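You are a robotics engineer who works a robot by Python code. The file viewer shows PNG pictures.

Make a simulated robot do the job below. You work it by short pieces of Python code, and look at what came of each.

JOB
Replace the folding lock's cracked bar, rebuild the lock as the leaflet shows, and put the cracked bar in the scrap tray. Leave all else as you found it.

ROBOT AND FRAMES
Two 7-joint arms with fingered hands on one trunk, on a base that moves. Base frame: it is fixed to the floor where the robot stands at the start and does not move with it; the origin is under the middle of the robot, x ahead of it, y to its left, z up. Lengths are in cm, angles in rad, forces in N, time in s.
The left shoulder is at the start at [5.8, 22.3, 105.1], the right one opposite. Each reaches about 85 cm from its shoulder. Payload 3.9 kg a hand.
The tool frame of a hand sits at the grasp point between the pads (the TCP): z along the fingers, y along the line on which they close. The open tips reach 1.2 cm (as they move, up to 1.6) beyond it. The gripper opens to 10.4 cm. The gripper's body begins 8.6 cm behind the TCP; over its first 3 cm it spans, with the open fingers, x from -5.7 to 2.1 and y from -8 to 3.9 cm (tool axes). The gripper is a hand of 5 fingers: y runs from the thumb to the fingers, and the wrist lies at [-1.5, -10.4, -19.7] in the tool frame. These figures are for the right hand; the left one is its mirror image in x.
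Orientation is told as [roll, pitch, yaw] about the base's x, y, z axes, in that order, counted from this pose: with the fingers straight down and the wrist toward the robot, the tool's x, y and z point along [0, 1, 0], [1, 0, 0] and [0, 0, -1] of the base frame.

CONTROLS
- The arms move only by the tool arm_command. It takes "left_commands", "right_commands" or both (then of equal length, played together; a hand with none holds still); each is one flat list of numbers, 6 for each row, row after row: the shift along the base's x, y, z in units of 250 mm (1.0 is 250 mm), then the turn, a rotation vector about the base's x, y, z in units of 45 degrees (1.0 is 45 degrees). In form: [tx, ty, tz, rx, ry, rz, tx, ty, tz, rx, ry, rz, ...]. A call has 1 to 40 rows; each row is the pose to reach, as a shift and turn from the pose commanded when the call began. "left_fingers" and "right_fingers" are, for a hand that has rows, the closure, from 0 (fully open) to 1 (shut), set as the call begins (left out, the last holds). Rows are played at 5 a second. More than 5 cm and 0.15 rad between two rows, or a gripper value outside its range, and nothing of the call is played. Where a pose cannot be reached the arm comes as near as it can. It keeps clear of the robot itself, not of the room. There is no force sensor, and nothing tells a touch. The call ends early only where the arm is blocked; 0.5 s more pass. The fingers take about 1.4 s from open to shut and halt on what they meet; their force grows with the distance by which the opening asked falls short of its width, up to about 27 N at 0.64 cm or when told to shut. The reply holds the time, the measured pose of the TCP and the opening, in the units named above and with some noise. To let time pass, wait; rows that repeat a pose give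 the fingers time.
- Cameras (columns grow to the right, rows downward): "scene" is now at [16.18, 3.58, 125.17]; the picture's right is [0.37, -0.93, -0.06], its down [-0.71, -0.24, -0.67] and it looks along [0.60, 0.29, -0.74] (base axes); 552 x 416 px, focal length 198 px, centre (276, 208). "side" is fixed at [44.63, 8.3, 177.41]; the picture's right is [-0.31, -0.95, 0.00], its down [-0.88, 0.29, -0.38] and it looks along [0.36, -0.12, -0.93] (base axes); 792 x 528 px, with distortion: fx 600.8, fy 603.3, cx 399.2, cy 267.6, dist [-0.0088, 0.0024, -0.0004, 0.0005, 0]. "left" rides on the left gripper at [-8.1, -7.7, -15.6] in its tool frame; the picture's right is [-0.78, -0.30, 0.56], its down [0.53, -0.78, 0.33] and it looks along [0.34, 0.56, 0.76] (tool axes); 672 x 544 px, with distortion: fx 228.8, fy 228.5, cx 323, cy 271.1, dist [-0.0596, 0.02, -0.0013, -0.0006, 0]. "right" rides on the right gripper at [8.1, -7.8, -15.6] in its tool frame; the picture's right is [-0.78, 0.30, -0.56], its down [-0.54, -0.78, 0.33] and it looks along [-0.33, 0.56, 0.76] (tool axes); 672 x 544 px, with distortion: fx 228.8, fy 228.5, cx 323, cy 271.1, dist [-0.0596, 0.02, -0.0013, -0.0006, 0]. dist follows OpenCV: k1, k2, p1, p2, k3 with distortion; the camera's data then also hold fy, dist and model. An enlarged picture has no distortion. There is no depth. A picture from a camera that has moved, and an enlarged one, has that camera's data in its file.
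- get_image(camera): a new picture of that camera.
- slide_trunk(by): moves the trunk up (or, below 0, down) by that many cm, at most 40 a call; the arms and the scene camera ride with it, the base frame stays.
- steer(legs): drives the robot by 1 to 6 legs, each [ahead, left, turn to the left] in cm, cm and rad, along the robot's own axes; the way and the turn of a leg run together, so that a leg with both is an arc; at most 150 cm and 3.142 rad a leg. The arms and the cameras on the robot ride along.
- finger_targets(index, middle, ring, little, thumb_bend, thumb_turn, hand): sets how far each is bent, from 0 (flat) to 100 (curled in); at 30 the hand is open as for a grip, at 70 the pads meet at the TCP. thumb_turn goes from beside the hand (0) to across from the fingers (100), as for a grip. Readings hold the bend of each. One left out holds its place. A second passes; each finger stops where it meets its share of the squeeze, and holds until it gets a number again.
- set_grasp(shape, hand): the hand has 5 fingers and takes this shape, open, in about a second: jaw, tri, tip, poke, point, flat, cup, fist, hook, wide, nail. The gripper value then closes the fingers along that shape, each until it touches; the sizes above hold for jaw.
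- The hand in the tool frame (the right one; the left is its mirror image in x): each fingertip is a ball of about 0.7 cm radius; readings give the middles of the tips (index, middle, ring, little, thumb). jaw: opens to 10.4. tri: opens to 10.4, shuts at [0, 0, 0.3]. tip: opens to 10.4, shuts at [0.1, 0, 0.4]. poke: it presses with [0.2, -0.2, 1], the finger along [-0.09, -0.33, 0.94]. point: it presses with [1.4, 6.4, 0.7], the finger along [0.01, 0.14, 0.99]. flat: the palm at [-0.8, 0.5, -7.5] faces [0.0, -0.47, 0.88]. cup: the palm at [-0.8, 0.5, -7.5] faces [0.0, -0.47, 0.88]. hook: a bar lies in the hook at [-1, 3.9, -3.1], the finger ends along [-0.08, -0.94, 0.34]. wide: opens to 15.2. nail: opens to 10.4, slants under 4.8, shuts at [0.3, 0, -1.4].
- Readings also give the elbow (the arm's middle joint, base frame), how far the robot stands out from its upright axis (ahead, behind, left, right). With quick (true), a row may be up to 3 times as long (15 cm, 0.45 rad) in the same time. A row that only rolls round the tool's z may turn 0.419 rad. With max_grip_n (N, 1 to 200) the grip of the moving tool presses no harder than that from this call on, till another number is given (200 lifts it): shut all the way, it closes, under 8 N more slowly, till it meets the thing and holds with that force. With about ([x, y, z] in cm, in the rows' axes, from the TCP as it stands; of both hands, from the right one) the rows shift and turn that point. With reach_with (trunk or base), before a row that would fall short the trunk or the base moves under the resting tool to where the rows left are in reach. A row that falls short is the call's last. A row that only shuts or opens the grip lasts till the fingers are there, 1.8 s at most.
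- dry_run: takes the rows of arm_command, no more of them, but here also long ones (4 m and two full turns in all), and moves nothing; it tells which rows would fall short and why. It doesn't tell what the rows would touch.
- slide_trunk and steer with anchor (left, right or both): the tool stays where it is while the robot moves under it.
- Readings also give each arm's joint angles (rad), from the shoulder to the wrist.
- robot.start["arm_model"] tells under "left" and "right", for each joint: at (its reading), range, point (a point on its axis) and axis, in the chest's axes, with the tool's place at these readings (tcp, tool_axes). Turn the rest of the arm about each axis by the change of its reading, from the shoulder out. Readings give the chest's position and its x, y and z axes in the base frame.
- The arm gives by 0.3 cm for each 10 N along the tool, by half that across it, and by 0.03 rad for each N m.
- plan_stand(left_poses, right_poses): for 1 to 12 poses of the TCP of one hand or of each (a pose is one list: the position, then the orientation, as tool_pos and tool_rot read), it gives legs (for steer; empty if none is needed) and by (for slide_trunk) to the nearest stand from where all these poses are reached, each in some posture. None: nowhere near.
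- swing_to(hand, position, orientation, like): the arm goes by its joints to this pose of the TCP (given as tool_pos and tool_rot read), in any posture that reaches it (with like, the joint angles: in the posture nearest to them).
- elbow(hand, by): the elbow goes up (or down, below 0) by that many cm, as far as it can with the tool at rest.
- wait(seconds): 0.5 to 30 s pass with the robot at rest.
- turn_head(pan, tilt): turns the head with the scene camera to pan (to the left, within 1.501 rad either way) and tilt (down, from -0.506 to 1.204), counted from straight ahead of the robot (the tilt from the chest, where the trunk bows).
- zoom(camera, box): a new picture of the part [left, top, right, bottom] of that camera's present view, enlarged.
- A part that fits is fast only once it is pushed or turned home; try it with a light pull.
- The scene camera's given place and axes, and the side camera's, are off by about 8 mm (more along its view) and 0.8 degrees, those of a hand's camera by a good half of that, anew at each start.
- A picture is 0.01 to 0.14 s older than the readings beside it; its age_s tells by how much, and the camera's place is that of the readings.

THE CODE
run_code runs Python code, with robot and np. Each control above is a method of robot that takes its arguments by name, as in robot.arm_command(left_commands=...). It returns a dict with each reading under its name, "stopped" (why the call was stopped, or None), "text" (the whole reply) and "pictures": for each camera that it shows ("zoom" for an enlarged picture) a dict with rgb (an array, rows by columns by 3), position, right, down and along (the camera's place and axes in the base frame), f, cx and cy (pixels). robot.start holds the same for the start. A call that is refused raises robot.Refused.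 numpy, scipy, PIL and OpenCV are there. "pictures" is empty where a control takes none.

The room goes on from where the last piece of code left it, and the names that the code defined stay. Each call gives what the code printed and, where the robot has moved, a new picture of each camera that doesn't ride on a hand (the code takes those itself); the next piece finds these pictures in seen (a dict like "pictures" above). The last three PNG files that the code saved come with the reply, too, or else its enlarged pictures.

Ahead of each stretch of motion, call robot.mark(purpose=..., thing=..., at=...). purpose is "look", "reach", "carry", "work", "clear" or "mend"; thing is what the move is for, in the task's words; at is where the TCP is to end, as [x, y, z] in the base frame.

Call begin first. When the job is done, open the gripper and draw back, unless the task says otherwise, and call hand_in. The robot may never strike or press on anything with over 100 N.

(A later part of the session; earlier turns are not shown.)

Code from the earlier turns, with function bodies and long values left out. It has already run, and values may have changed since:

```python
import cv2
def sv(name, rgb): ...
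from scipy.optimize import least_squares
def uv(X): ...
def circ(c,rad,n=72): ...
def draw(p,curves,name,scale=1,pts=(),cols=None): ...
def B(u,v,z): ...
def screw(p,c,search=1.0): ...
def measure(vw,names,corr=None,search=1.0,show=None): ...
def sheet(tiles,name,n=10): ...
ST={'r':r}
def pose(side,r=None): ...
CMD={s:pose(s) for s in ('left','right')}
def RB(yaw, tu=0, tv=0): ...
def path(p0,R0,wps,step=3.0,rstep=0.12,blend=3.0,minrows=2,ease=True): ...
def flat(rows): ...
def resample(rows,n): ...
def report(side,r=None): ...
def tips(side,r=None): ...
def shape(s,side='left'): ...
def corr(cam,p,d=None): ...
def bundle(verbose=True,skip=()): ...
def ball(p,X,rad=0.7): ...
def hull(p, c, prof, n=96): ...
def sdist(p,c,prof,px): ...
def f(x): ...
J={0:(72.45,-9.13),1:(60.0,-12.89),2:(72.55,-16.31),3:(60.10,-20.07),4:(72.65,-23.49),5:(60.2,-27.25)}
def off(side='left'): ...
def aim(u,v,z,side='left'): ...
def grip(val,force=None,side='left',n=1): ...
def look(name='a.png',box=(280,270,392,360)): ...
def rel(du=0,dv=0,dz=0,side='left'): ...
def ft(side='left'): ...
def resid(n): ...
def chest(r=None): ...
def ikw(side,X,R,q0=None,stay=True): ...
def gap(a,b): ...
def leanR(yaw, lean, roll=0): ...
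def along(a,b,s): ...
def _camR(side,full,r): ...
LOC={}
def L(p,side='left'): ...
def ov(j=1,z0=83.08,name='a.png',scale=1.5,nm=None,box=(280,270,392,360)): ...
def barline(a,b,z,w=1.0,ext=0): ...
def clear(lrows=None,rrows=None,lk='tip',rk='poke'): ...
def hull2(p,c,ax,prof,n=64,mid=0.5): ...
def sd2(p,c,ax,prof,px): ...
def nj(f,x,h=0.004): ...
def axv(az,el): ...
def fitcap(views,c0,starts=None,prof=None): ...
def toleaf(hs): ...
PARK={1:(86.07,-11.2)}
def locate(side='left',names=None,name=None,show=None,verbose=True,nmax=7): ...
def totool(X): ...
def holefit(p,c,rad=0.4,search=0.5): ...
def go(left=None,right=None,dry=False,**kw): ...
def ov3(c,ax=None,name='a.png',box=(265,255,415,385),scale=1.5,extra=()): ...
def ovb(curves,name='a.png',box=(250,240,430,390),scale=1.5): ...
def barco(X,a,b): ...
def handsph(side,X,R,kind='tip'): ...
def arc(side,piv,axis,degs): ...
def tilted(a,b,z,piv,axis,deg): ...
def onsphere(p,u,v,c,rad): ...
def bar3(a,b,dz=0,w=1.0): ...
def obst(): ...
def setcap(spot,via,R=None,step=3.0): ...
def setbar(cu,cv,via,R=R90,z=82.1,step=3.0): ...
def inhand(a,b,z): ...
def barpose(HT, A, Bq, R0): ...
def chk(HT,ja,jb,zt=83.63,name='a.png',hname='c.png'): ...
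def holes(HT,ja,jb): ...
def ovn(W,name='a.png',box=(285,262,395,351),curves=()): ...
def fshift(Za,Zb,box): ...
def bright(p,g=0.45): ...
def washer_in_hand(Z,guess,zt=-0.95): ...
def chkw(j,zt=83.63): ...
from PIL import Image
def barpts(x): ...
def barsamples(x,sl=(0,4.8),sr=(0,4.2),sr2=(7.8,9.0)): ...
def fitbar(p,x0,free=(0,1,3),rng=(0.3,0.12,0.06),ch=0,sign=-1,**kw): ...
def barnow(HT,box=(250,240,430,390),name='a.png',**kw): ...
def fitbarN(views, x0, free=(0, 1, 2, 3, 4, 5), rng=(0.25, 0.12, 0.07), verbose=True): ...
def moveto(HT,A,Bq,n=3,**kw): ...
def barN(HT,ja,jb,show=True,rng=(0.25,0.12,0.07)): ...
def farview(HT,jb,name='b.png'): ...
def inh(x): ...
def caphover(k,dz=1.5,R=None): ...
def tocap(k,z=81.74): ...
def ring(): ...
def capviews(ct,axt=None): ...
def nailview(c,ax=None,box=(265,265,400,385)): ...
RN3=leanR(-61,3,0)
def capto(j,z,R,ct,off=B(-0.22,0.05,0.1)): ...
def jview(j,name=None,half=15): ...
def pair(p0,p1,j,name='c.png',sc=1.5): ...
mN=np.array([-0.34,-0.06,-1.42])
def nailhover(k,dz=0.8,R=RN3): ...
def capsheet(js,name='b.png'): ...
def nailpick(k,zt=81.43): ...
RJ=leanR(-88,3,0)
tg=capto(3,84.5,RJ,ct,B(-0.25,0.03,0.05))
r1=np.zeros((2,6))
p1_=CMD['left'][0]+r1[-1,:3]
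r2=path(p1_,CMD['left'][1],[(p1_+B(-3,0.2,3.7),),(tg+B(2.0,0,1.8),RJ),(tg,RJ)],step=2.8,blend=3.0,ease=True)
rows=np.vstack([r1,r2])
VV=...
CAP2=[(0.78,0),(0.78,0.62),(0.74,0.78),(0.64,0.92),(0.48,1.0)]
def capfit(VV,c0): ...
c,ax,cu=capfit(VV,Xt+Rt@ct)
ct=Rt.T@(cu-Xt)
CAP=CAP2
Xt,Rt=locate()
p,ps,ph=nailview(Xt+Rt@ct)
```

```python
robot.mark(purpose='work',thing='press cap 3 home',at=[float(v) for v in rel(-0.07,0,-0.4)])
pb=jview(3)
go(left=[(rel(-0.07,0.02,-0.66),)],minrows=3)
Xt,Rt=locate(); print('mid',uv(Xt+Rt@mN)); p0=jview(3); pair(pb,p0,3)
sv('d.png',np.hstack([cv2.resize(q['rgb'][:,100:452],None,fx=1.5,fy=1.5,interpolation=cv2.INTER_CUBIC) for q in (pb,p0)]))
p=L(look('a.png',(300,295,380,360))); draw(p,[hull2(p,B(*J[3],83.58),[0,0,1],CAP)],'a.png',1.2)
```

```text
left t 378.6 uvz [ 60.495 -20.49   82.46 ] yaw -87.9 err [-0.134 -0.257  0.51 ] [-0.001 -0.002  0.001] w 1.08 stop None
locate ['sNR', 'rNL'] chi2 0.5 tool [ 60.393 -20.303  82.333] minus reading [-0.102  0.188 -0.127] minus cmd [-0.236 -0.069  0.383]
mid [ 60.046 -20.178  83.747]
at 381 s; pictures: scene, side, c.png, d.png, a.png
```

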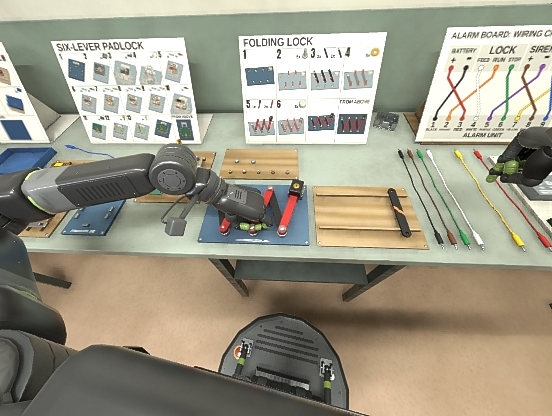

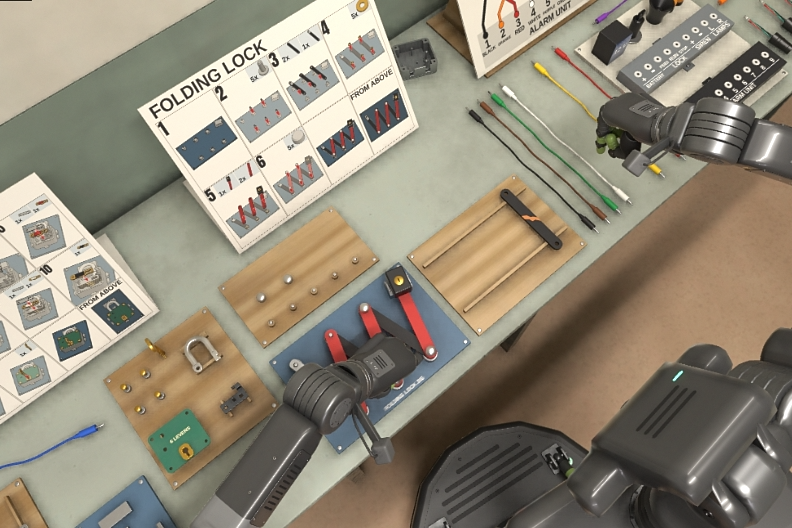

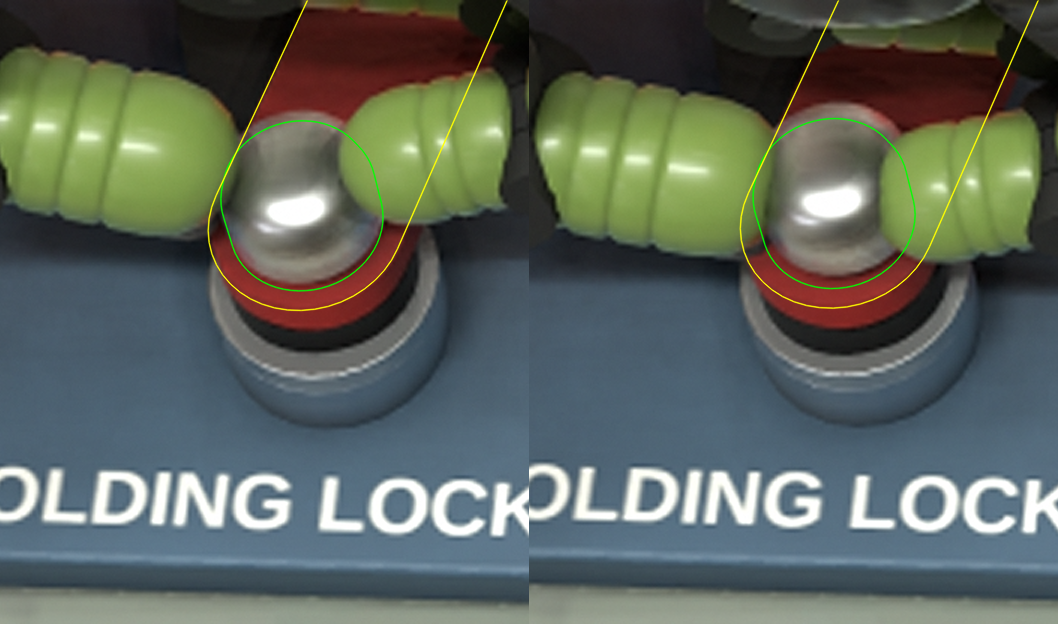

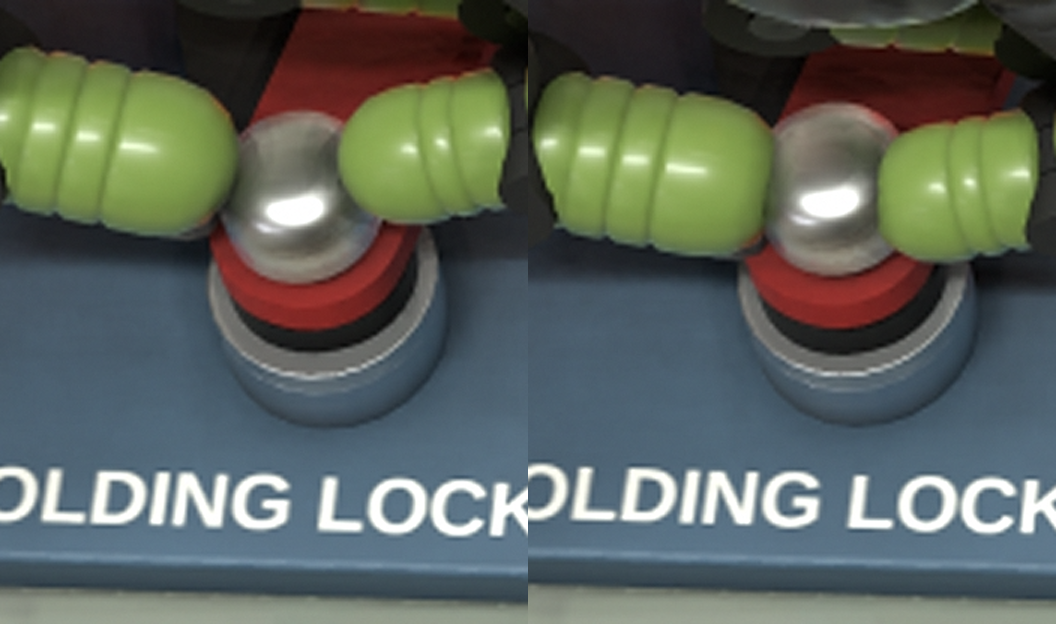

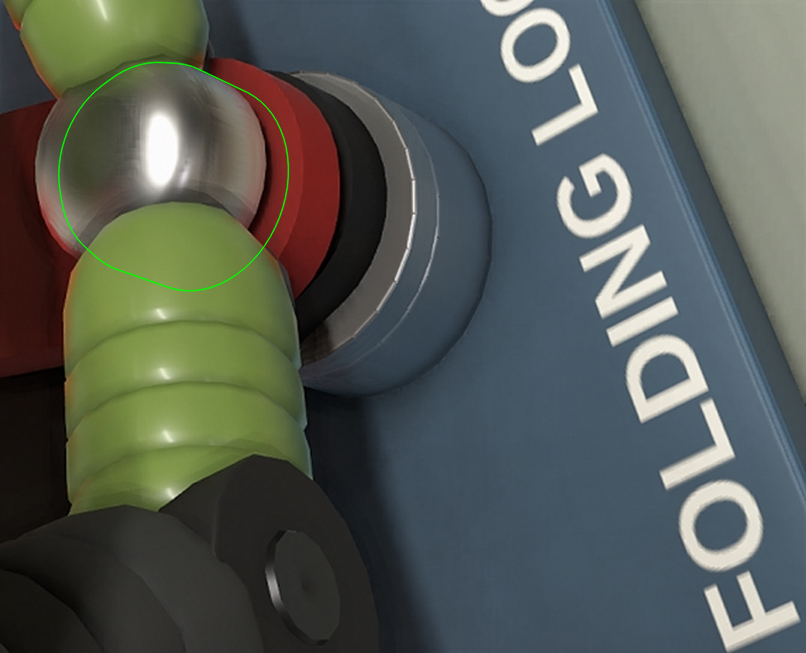

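```python
robot.mark(purpose='clear',thing='cap 3',at=[float(v) for v in rel(0,0,2)])
go(left=[(rel(0.03,0,0.2),)],minrows=2,lf=0.79,grip=5)
tg=nailhover(2)
robot.mark(purpose='reach',thing='cap 2 on the parts board',at=[float(v) for v in nailhover(2,0)])
rows=path(*CMD['left'],[(rel(0.2,0,3.2),),(tg+B(-3.0,0,4.0),RN3),(tg+B(0,0,1.0),RN3),(tg,RN3)],step=3.0,blend=2.0); print(np.array([uv(CMD['left'][0]+r[:3]) for r in rows]).round(2))
go(left=rows)
capsheet([3,4,5],'d.png')
p,ps,ph=nailview(B(*PARK[2],81.08)); print(ST['r']['left_fingertips']); sv('b.png',np.array(Image.open('d.png')))
```

```text
left t 382.0 uvz [ 60.525 -20.384  82.3  ] yaw -88.0 err [-0.134 -0.151  0.15 ] [ 0.003 -0.001 -0.001] w 2.2 stop None
[[ 60.71 -20.23  82.98]
 [ 61.19 -20.18  84.85]
 [ 63.82 -19.77  85.27]
 [ 66.55 -19.34  85.19]
 [ 69.28 -18.91  85.11]
 [ 72.01 -18.48  85.04]
 [ 74.74 -18.05  84.96]
 [ 77.47 -17.63  84.88]
 [ 80.2  -17.2   84.81]
 [ 82.91 -16.8   84.57]
 [ 85.18 -16.67  83.06]
 [ 86.44 -16.67  81.53]
 [ 86.53 -16.67  80.72]]
left t 385.0 uvz [ 86.456 -16.788  80.98 ] yaw -61.2 err [-0.076 -0.116  0.265] [ 0.002  0.001 -0.004] w 2.19 stop None
locate ['bNL', 'bFL', 'bNR', 'sFR', 'rFL', 'bFR'] chi2 5.5 tool [ 86.436 -16.718  80.849] minus reading [-0.02   0.07  -0.131] minus cmd [-0.096 -0.046  0.134]
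index [ 87.042 -18.288  82.354] thumb [ 85.278 -15.059  82.26 ] mid [ 86.16  -16.674  82.307] cap in tool rel mid [-0.2  -0.17  1.22] gap 3.68
[[-0.23, 1.74, -1.42], [0.78, -0.4, -4.67], [2.47, -0.74, -5.48], [3.64, -0.75, -6.21], [-0.21, -1.94, -1.51]]
at 385 s; pictures: scene, side, a.png, c.png, b.png
```

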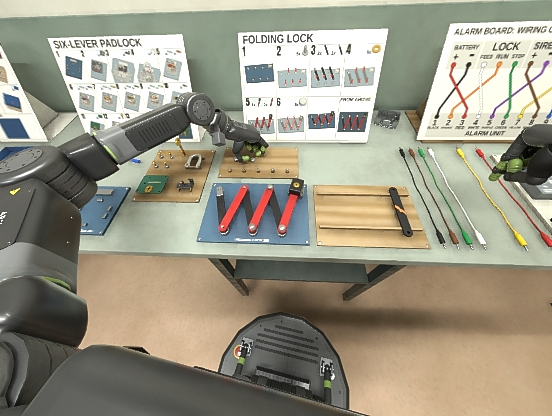

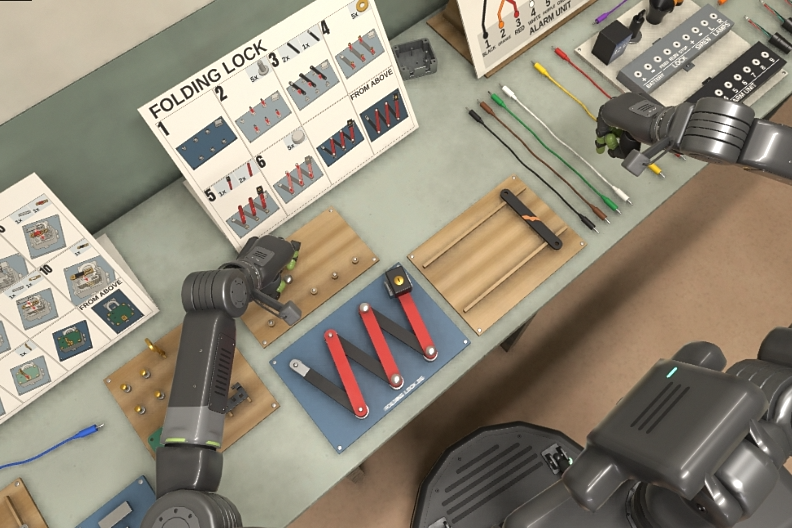

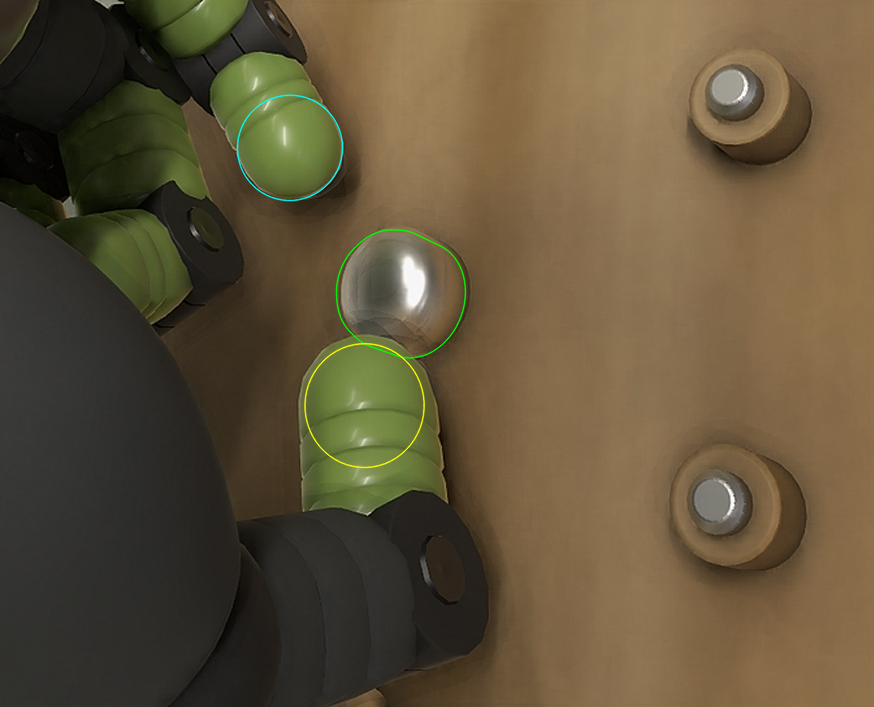

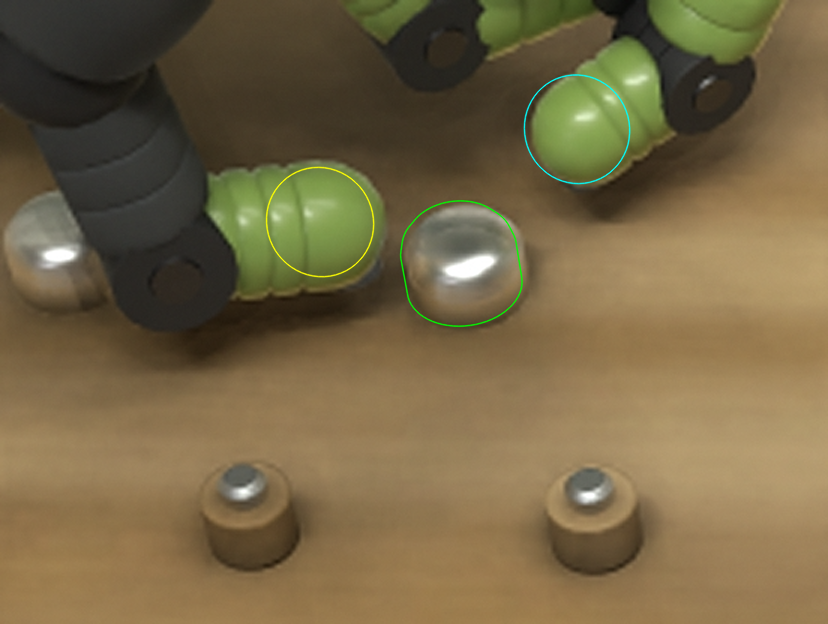

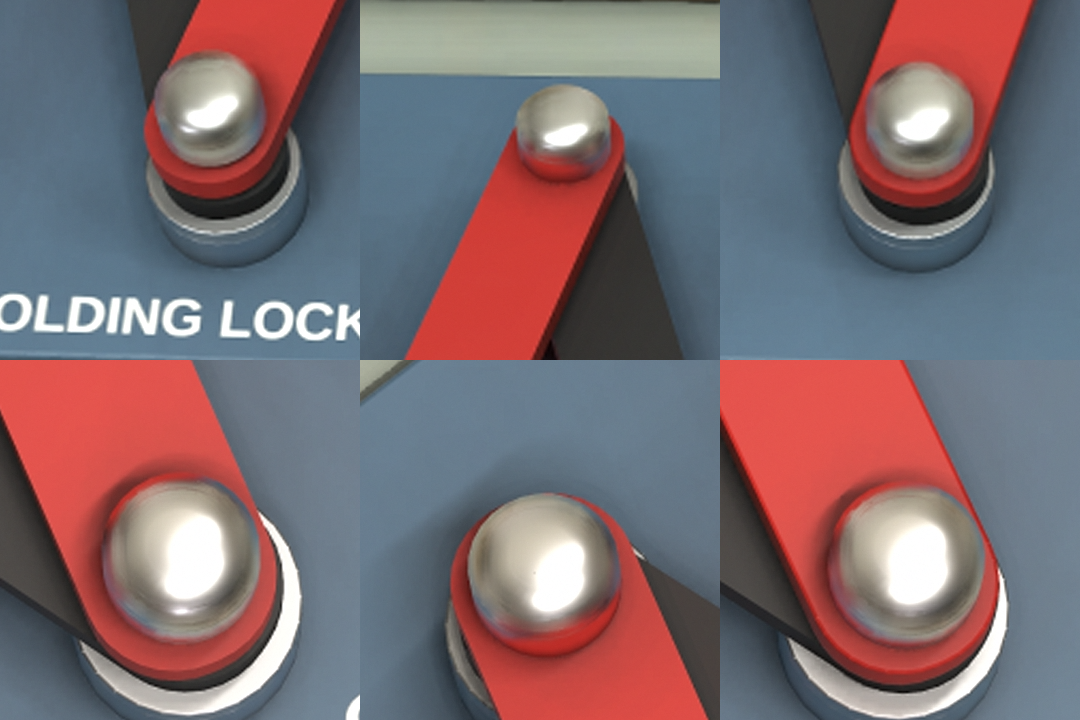

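```python
PARK[2]=(85.92,-16.71); mN=np.array([-0.31,-0.08,-1.42])
p,ps,ph=nailpick(2,81.40)
```

```text
left t 386.0 uvz [ 86.264 -16.757  80.12 ] yaw -61.2 err [-0.096 -0.111  0.254] [ 0.004 -0.    -0.004] w 2.19 stop None
locate ['bNL', 'bFL', 'bNR', 'sFR', 'rFL', 'bFR'] chi2 2.2 tool [ 86.154 -16.711  79.995] minus reading [-0.11   0.046 -0.125] minus cmd [-0.206 -0.065  0.129]
mid [ 85.807 -16.73   81.408]
left t 387.3 uvz [ 86.268 -16.748  80.17 ] yaw -61.0 err [-0.093 -0.102  0.304] [ 0.002  0.    -0.001] w 1.04 stop None
[[-0.33, 1.24, -1.36], [0.73, -0.37, -5.25], [2.52, -0.74, -6.1], [3.55, -0.75, -6.66], [-0.26, -1.38, -1.53]]
locate ['bNL', 'bFL', 'bNR', 'sFR', 'rFL', 'bFR'] chi2 3.7 tool [ 86.166 -16.699  80.033] minus reading [-0.102  0.049 -0.137] minus cmd [-0.195 -0.053  0.167]
index [ 86.44  -17.882  81.454] thumb [ 85.23  -15.552  81.489] mid [ 85.835 -16.717  81.472] cap in tool rel mid [0.08 0.01 0.39] gap 2.63
at 387 s; pictures: scene, side, a.png, b.png, c.png
```

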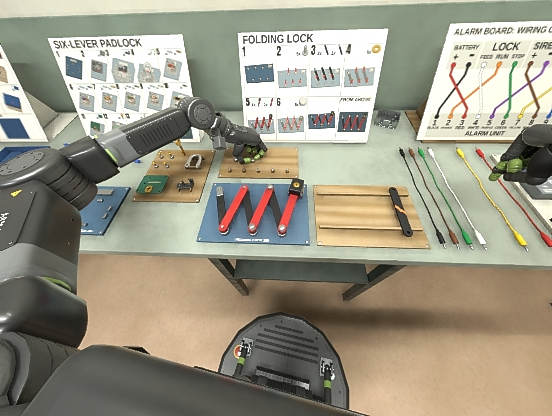

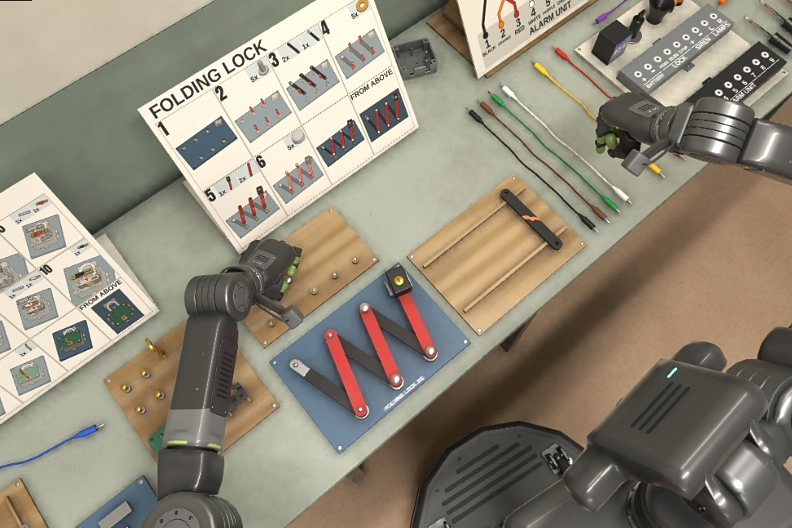

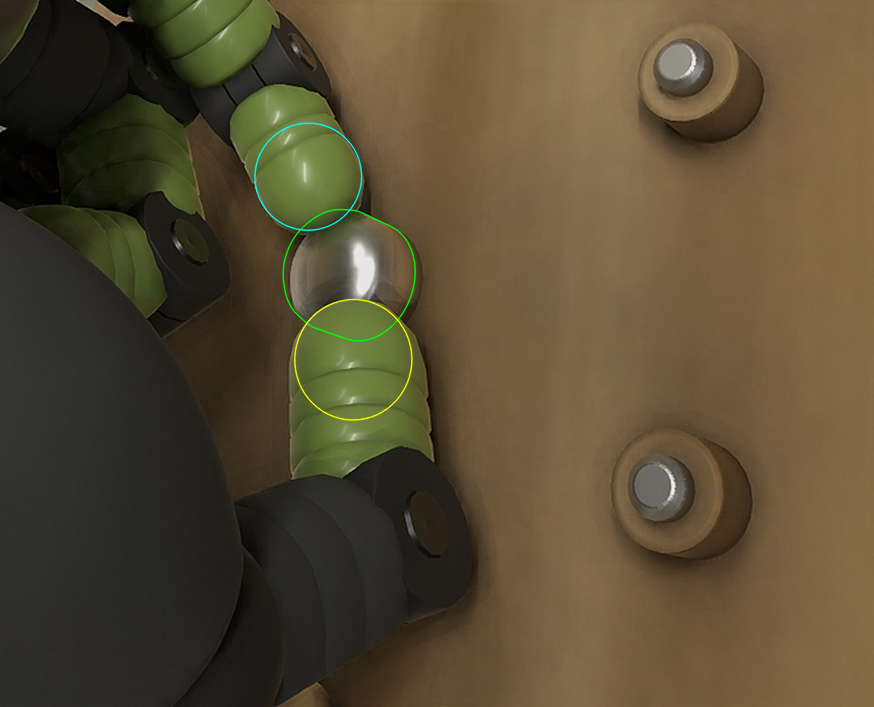

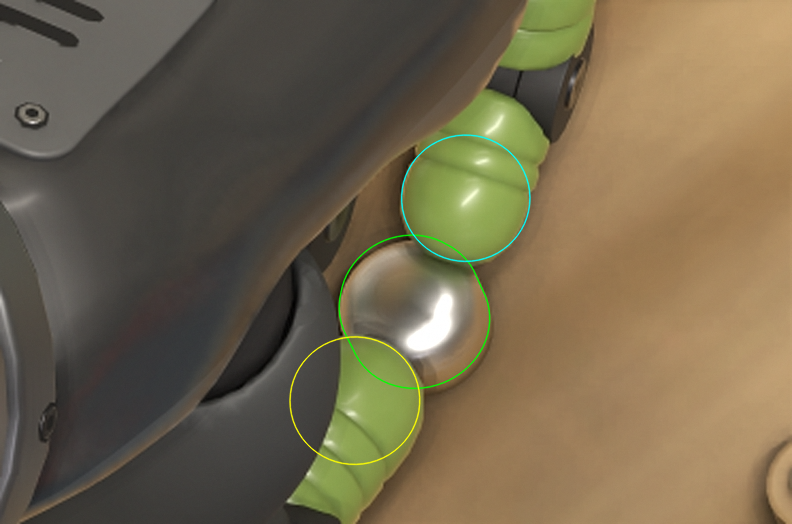

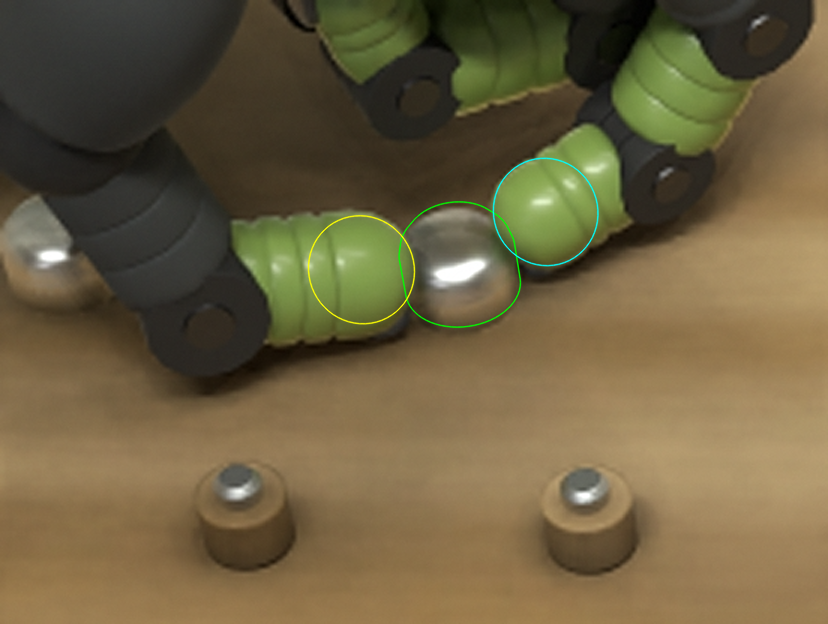

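```python
def carrycap(j,RJ,ct,off,zup,back):
    tg=capto(j,84.5,RJ,ct,off)
    robot.mark(purpose='carry',thing='cap %d onto its pin'%j,at=[float(v) for v in tg-np.array([0,0,0.85])])
    r1=np.zeros((2,6)); r1[:,2]=[0.7,1.5]; p1_=CMD['left'][0]+r1[-1,:3]
    r2=path(p1_,CMD['left'][1],[(p1_+B(-3,0,zup),),(tg+B(back,0,1.6),RJ),(tg,RJ)],step=2.7,blend=3.0); r2[:,:3]+=r1[-1,:3]
    rows=np.vstack([r1,r2]); go(left=rows)
    Xt,Rt=locate(); print(uv(Xt+Rt@ct),J[j]); print(ST['r']['left_fingertips']); return nailview(Xt+Rt@ct)
ct=np.array([-0.32,-0.11,-0.93])
p,ps,ph=carrycap(2,leanR(-72,3,0),ct,B(-0.24,0.03,0.08),3.2,1.5)
```

```text
left t 389.9 uvz [ 72.797 -16.569  83.71 ] yaw -72.0 err [-0.346 -0.177  0.213] [ 0.009 -0.002  0.   ] w 0.99 stop None
dropped rFL
locate ['sFL', 'bNL', 'sNR', 'rNL', 'bNR'] chi2 5.6 tool [ 72.854 -16.456  83.617] minus reading [ 0.057  0.113 -0.093] minus cmd [-0.289 -0.064  0.12 ]
[ 72.497 -16.41   84.539] (72.55, -16.31)
[[-0.33, 1.24, -1.36], [0.79, -0.3, -5.71], [2.48, -0.61, -6.33], [3.56, -0.67, -6.87], [-0.26, -1.38, -1.53]]
dropped rFL
locate ['sFL', 'bNL', 'sNR', 'rNL', 'bNR'] chi2 5.5 tool [ 72.855 -16.456  83.617] minus reading [ 0.058  0.113 -0.093] minus cmd [-0.288 -0.064  0.12 ]
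index [ 72.899 -17.676  85.032] thumb [ 72.148 -15.16   85.077] mid [ 72.524 -16.418  85.055] cap in tool rel mid [-0.03 -0.04  0.51] gap 2.63
at 390 s; pictures: scene, side, a.png, b.png, c.png
```

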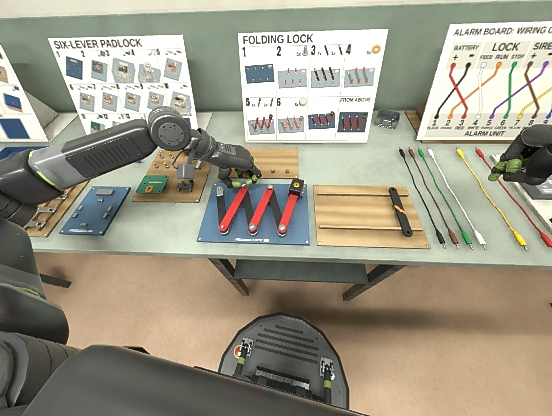

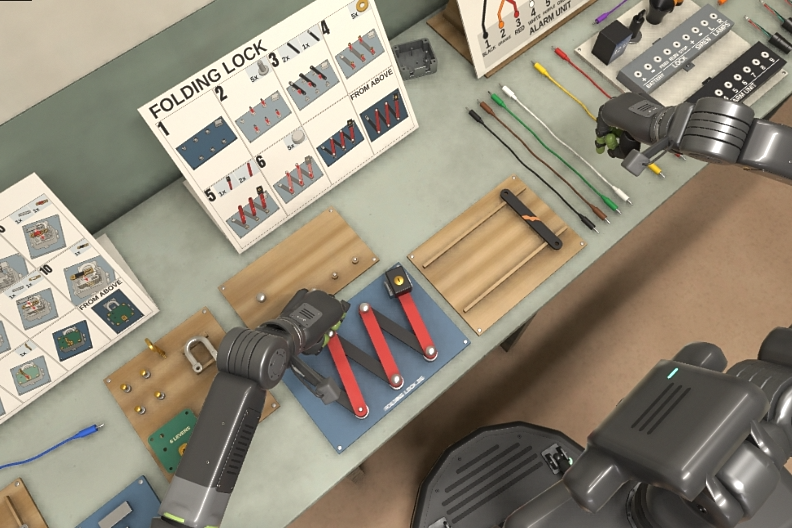

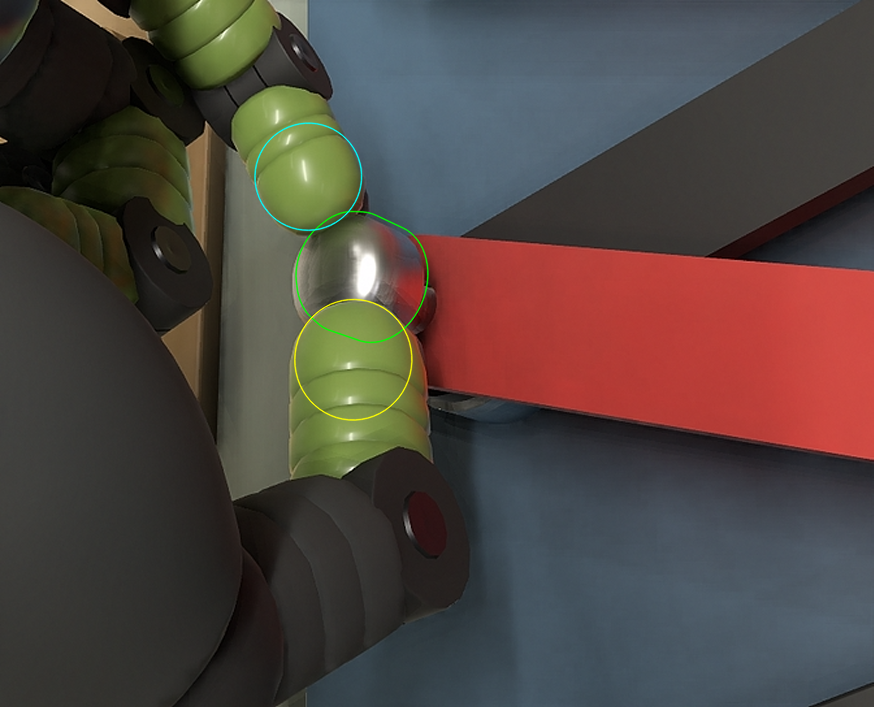

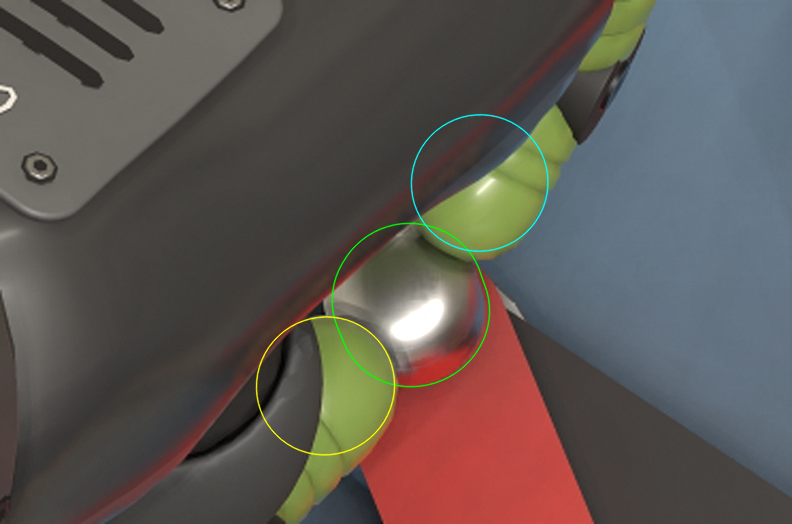

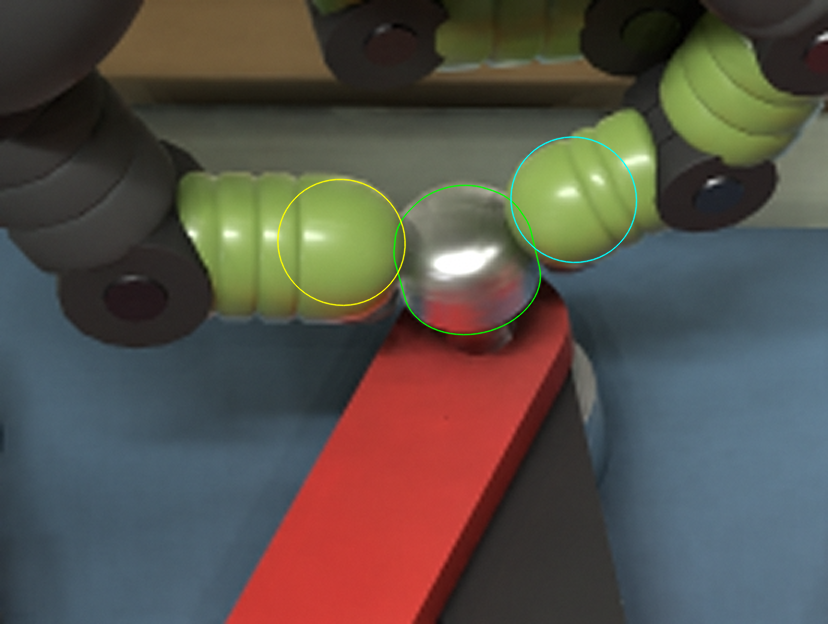

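```python
ct=ct+np.array([0.03,-0.02,0])
go(left=[(rel(0.02,0.05,-0.3),),(rel(0.02,0.05,-0.9),)],minrows=4,blend=0.1)
Xt,Rt=locate(); p,ps,ph=nailview(Xt+Rt@ct); print(uv(Xt+Rt@ct),J[2]); print(ST['r']['left_fingertips'])
```

```text
left t 390.9 uvz [ 73.035 -16.424  82.85 ] yaw -72.0 err [-0.128 -0.082  0.253] [ 0.009 -0.002  0.   ] w 1.0 stop None
locate ['sFL', 'bNL', 'sNR', 'bNR', 'rNL'] chi2 1.8 tool [ 72.928 -16.422  82.796] minus reading [-0.107  0.002 -0.054] minus cmd [-0.235 -0.08   0.199]
dropped rFL
locate ['sFL', 'bNL', 'sNR', 'bNR', 'rNL'] chi2 1.7 tool [ 72.929 -16.422  82.795] minus reading [-0.106  0.002 -0.055] minus cmd [-0.235 -0.08   0.198]
index [ 72.973 -17.644  84.21 ] thumb [ 72.221 -15.128  84.258] mid [ 72.597 -16.386  84.234] cap in tool rel mid [ 0.   -0.06  0.51] gap 2.63
[ 72.593 -16.35   83.717] (72.55, -16.31)
[[-0.33, 1.24, -1.36], [0.79, -0.3, -5.71], [2.48, -0.61, -6.33], [3.56, -0.67, -6.87], [-0.26, -1.38, -1.53]]
at 391 s; pictures: scene, side, a.png, b.png, c.png
```

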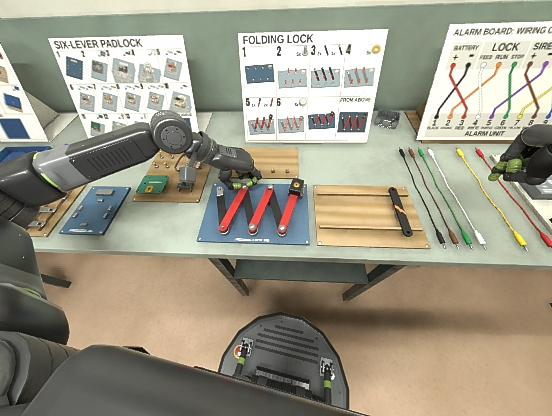

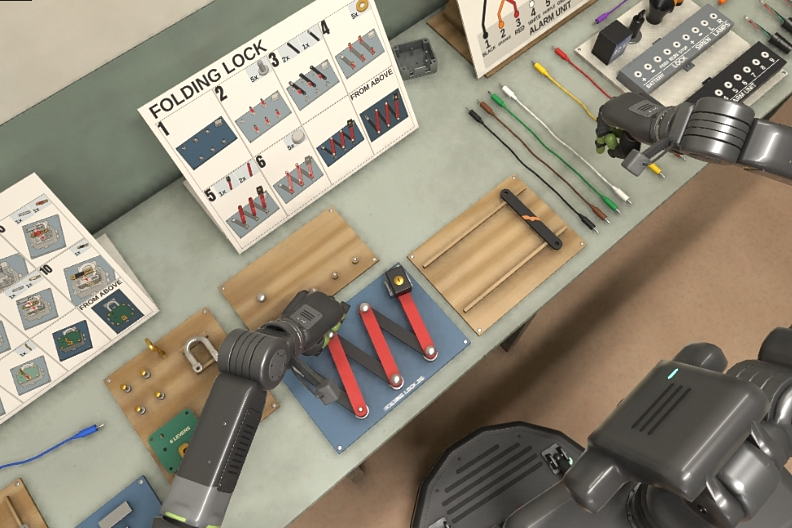

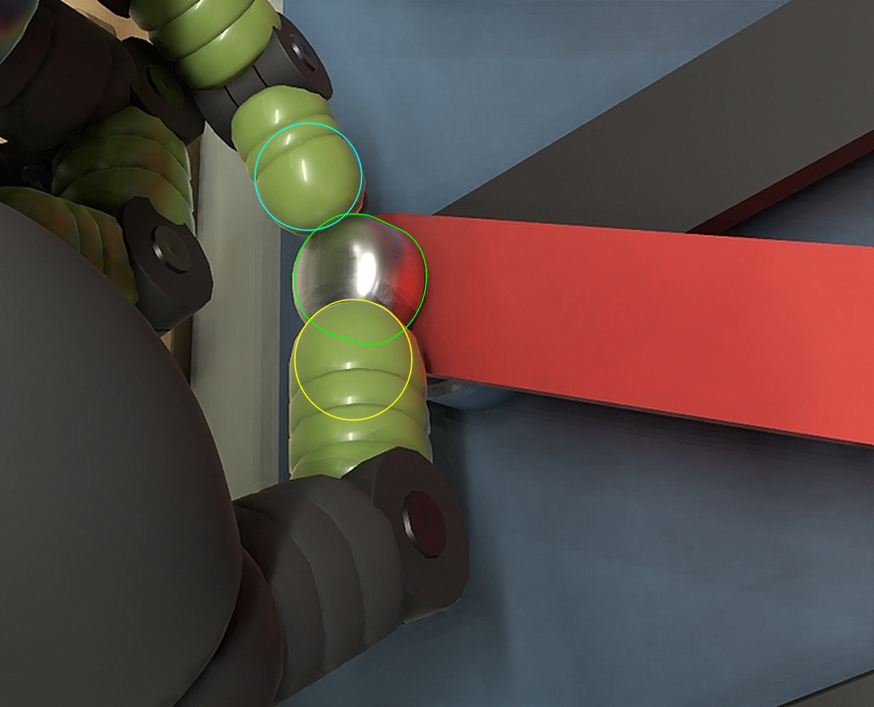

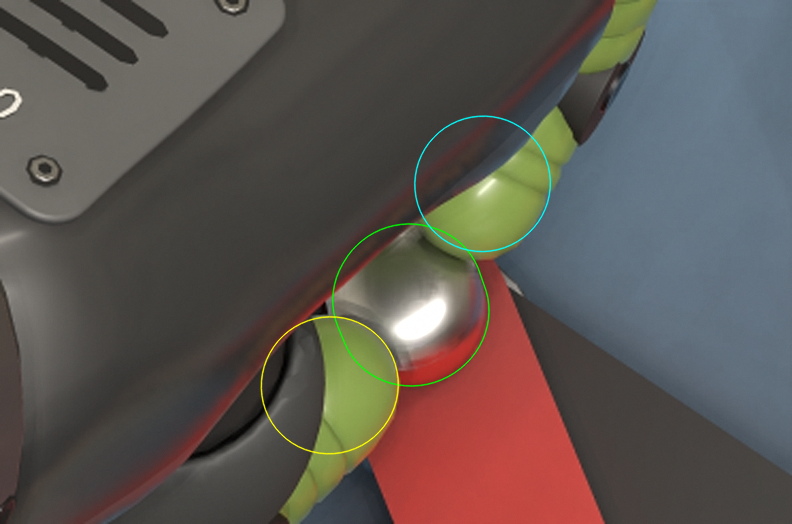

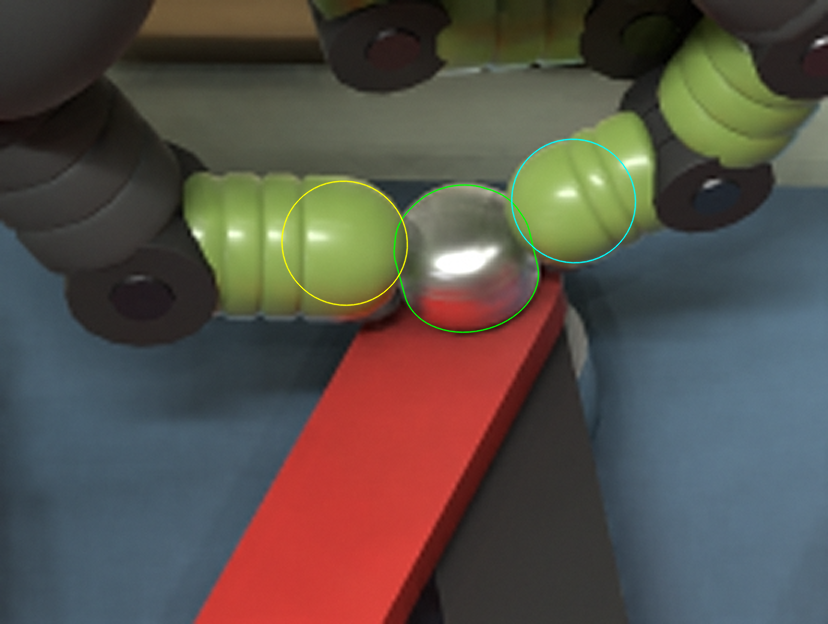

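```python
robot.mark(purpose='clear',thing='cap 2',at=[float(v) for v in rel(0,0,2)])
go(left=[(rel(0,0,-0.06),)],minrows=2,lf=0.79)
OFFN=B(-0.18,0.0,0.1); tg=nailhover(1)
robot.mark(purpose='reach',thing='cap 1 on the parts board',at=[float(v) for v in nailhover(1,0)])
rows=path(*CMD['left'],[(rel(0.3,0.1,2.4),),(tg+B(-2.5,-0.9,3.0),RN3),(tg+B(0,0,1.0),RN3),(tg,RN3)],step=2.8,blend=2.0); print(np.array([uv(CMD['left'][0]+r[:3]) for r in rows]).round(2))
go(left=rows)
p,ps,ph=nailview(B(*PARK[1],81.08)); print(ST['r']['left_fingertips'])
```

```text
left t 392.6 uvz [ 73.156 -16.417  82.45 ] yaw -72.0 err [-0.008 -0.075 -0.087] [ 0.008 -0.003  0.   ] w 2.16 stop None
[[ 73.26 -16.31  83.28]
 [ 74.07 -16.    84.67]
 [ 76.37 -15.1   84.6 ]
 [ 78.67 -14.21  84.34]
 [ 80.97 -13.31  84.07]
 [ 83.26 -12.41  83.75]
 [ 85.36 -11.63  82.71]
 [ 86.54 -11.21  81.45]
 [ 86.6  -11.18  80.72]]
left t 394.7 uvz [ 86.293 -11.381  80.83 ] yaw -61.2 err [-0.303 -0.196  0.114] [ 0.006 -0.003 -0.003] w 2.16 stop None
locate ['sFL', 'bNL', 'bNR', 'bFR'] chi2 1.8 tool [ 86.3   -11.222  80.764] minus reading [ 0.007  0.158 -0.066] minus cmd [-0.296 -0.038  0.048]
index [ 86.887 -12.868  82.111] thumb [85.046 -9.582 82.131] mid [ 85.967 -11.225  82.121] cap in tool rel mid [ 0.1  -0.02  1.04] gap 3.77
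[[-0.27, 1.79, -1.26], [0.93, -0.44, -4.67], [2.55, -0.64, -5.53], [3.67, -0.88, -6.29], [-0.3, -1.97, -1.47]]
at 395 s; pictures: scene, side, a.png, b.png, c.png
```

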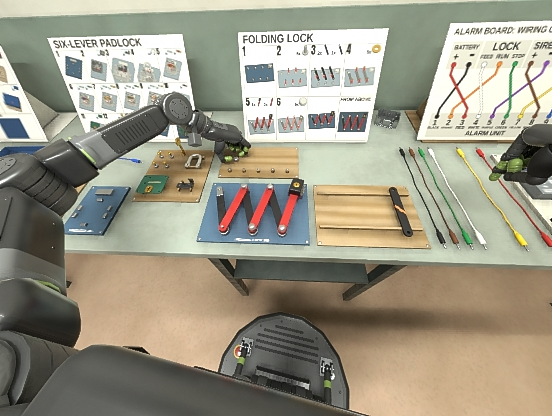

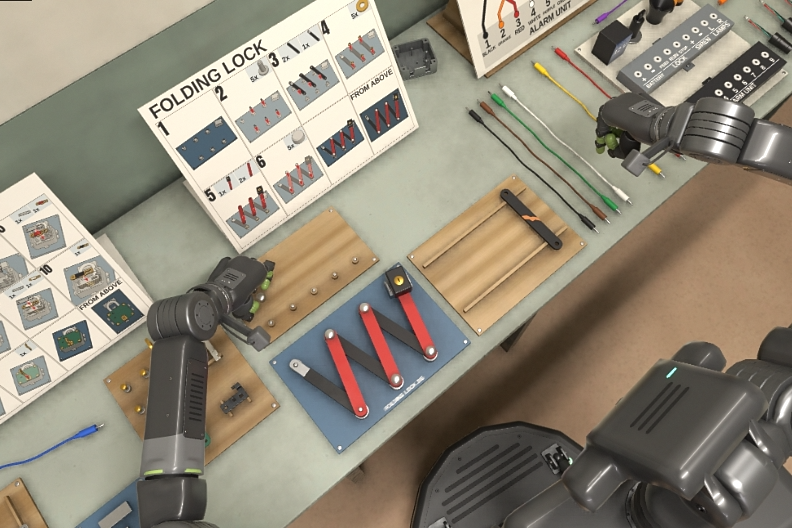

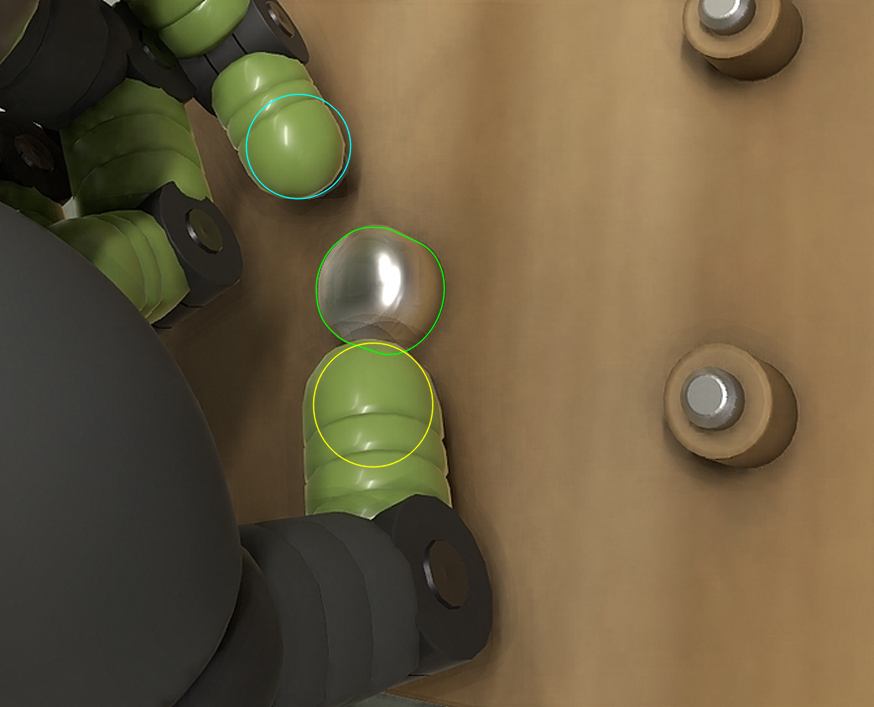

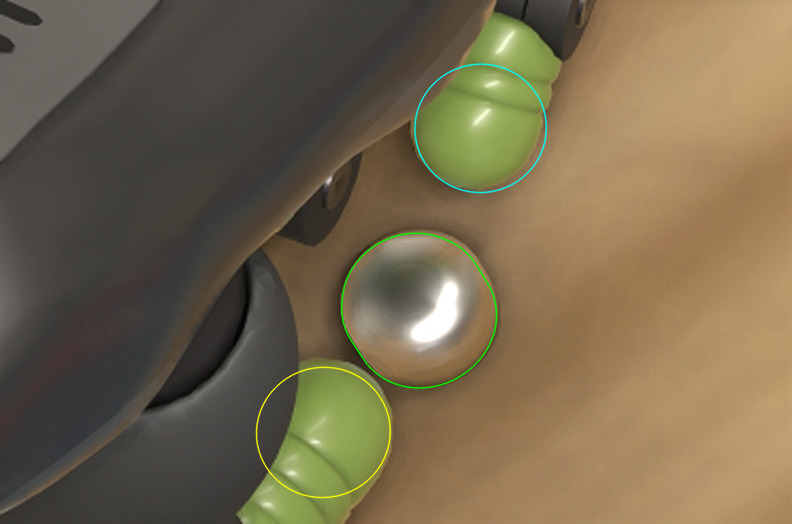

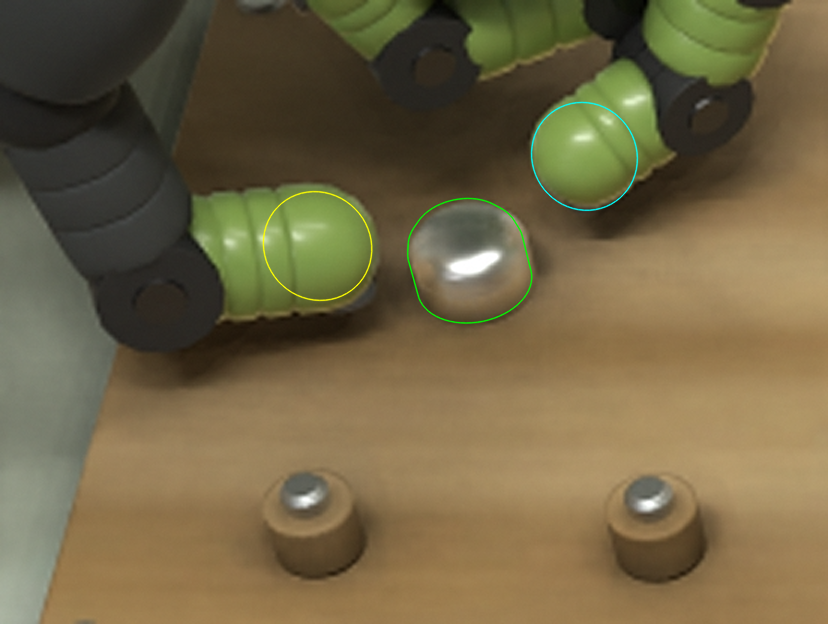

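```python
p,ps,ph=nailpick(1,81.41)
```

```text
left t 395.7 uvz [ 86.549 -11.189  80.06 ] yaw -61.2 err [-0.17  -0.048  0.182] [ 0.006 -0.003 -0.003] w 2.16 stop None
locate ['sFL', 'bNL', 'bNR', 'bFR', 'rFL'] chi2 5.9 tool [ 86.466 -11.172  79.971] minus reading [-0.082  0.018 -0.089] minus cmd [-0.252 -0.031  0.093]
mid [ 86.112 -11.196  81.382]
left t 397.0 uvz [ 86.558 -11.193  80.05 ] yaw -61.2 err [-0.16  -0.052  0.172] [ 0.006 -0.003 -0.003] w 1.04 stop None
[[-0.38, 1.19, -1.35], [0.87, -0.36, -5.31], [2.33, -0.74, -6.04], [3.56, -0.8, -6.6], [-0.3, -1.38, -1.47]]
locate ['sFL', 'bNL', 'bNR', 'bFR', 'rFL'] chi2 6.2 tool [ 86.468 -11.181  79.958] minus reading [-0.09   0.012 -0.092] minus cmd [-0.25  -0.04   0.081]
index [ 86.665 -12.353  81.362] thumb [ 85.495 -10.06   81.356] mid [ 86.08  -11.207  81.359] cap in tool rel mid [-0.01 -0.02  0.28] gap 2.57
at 397 s; pictures: scene, side, a.png, b.png, c.png
```

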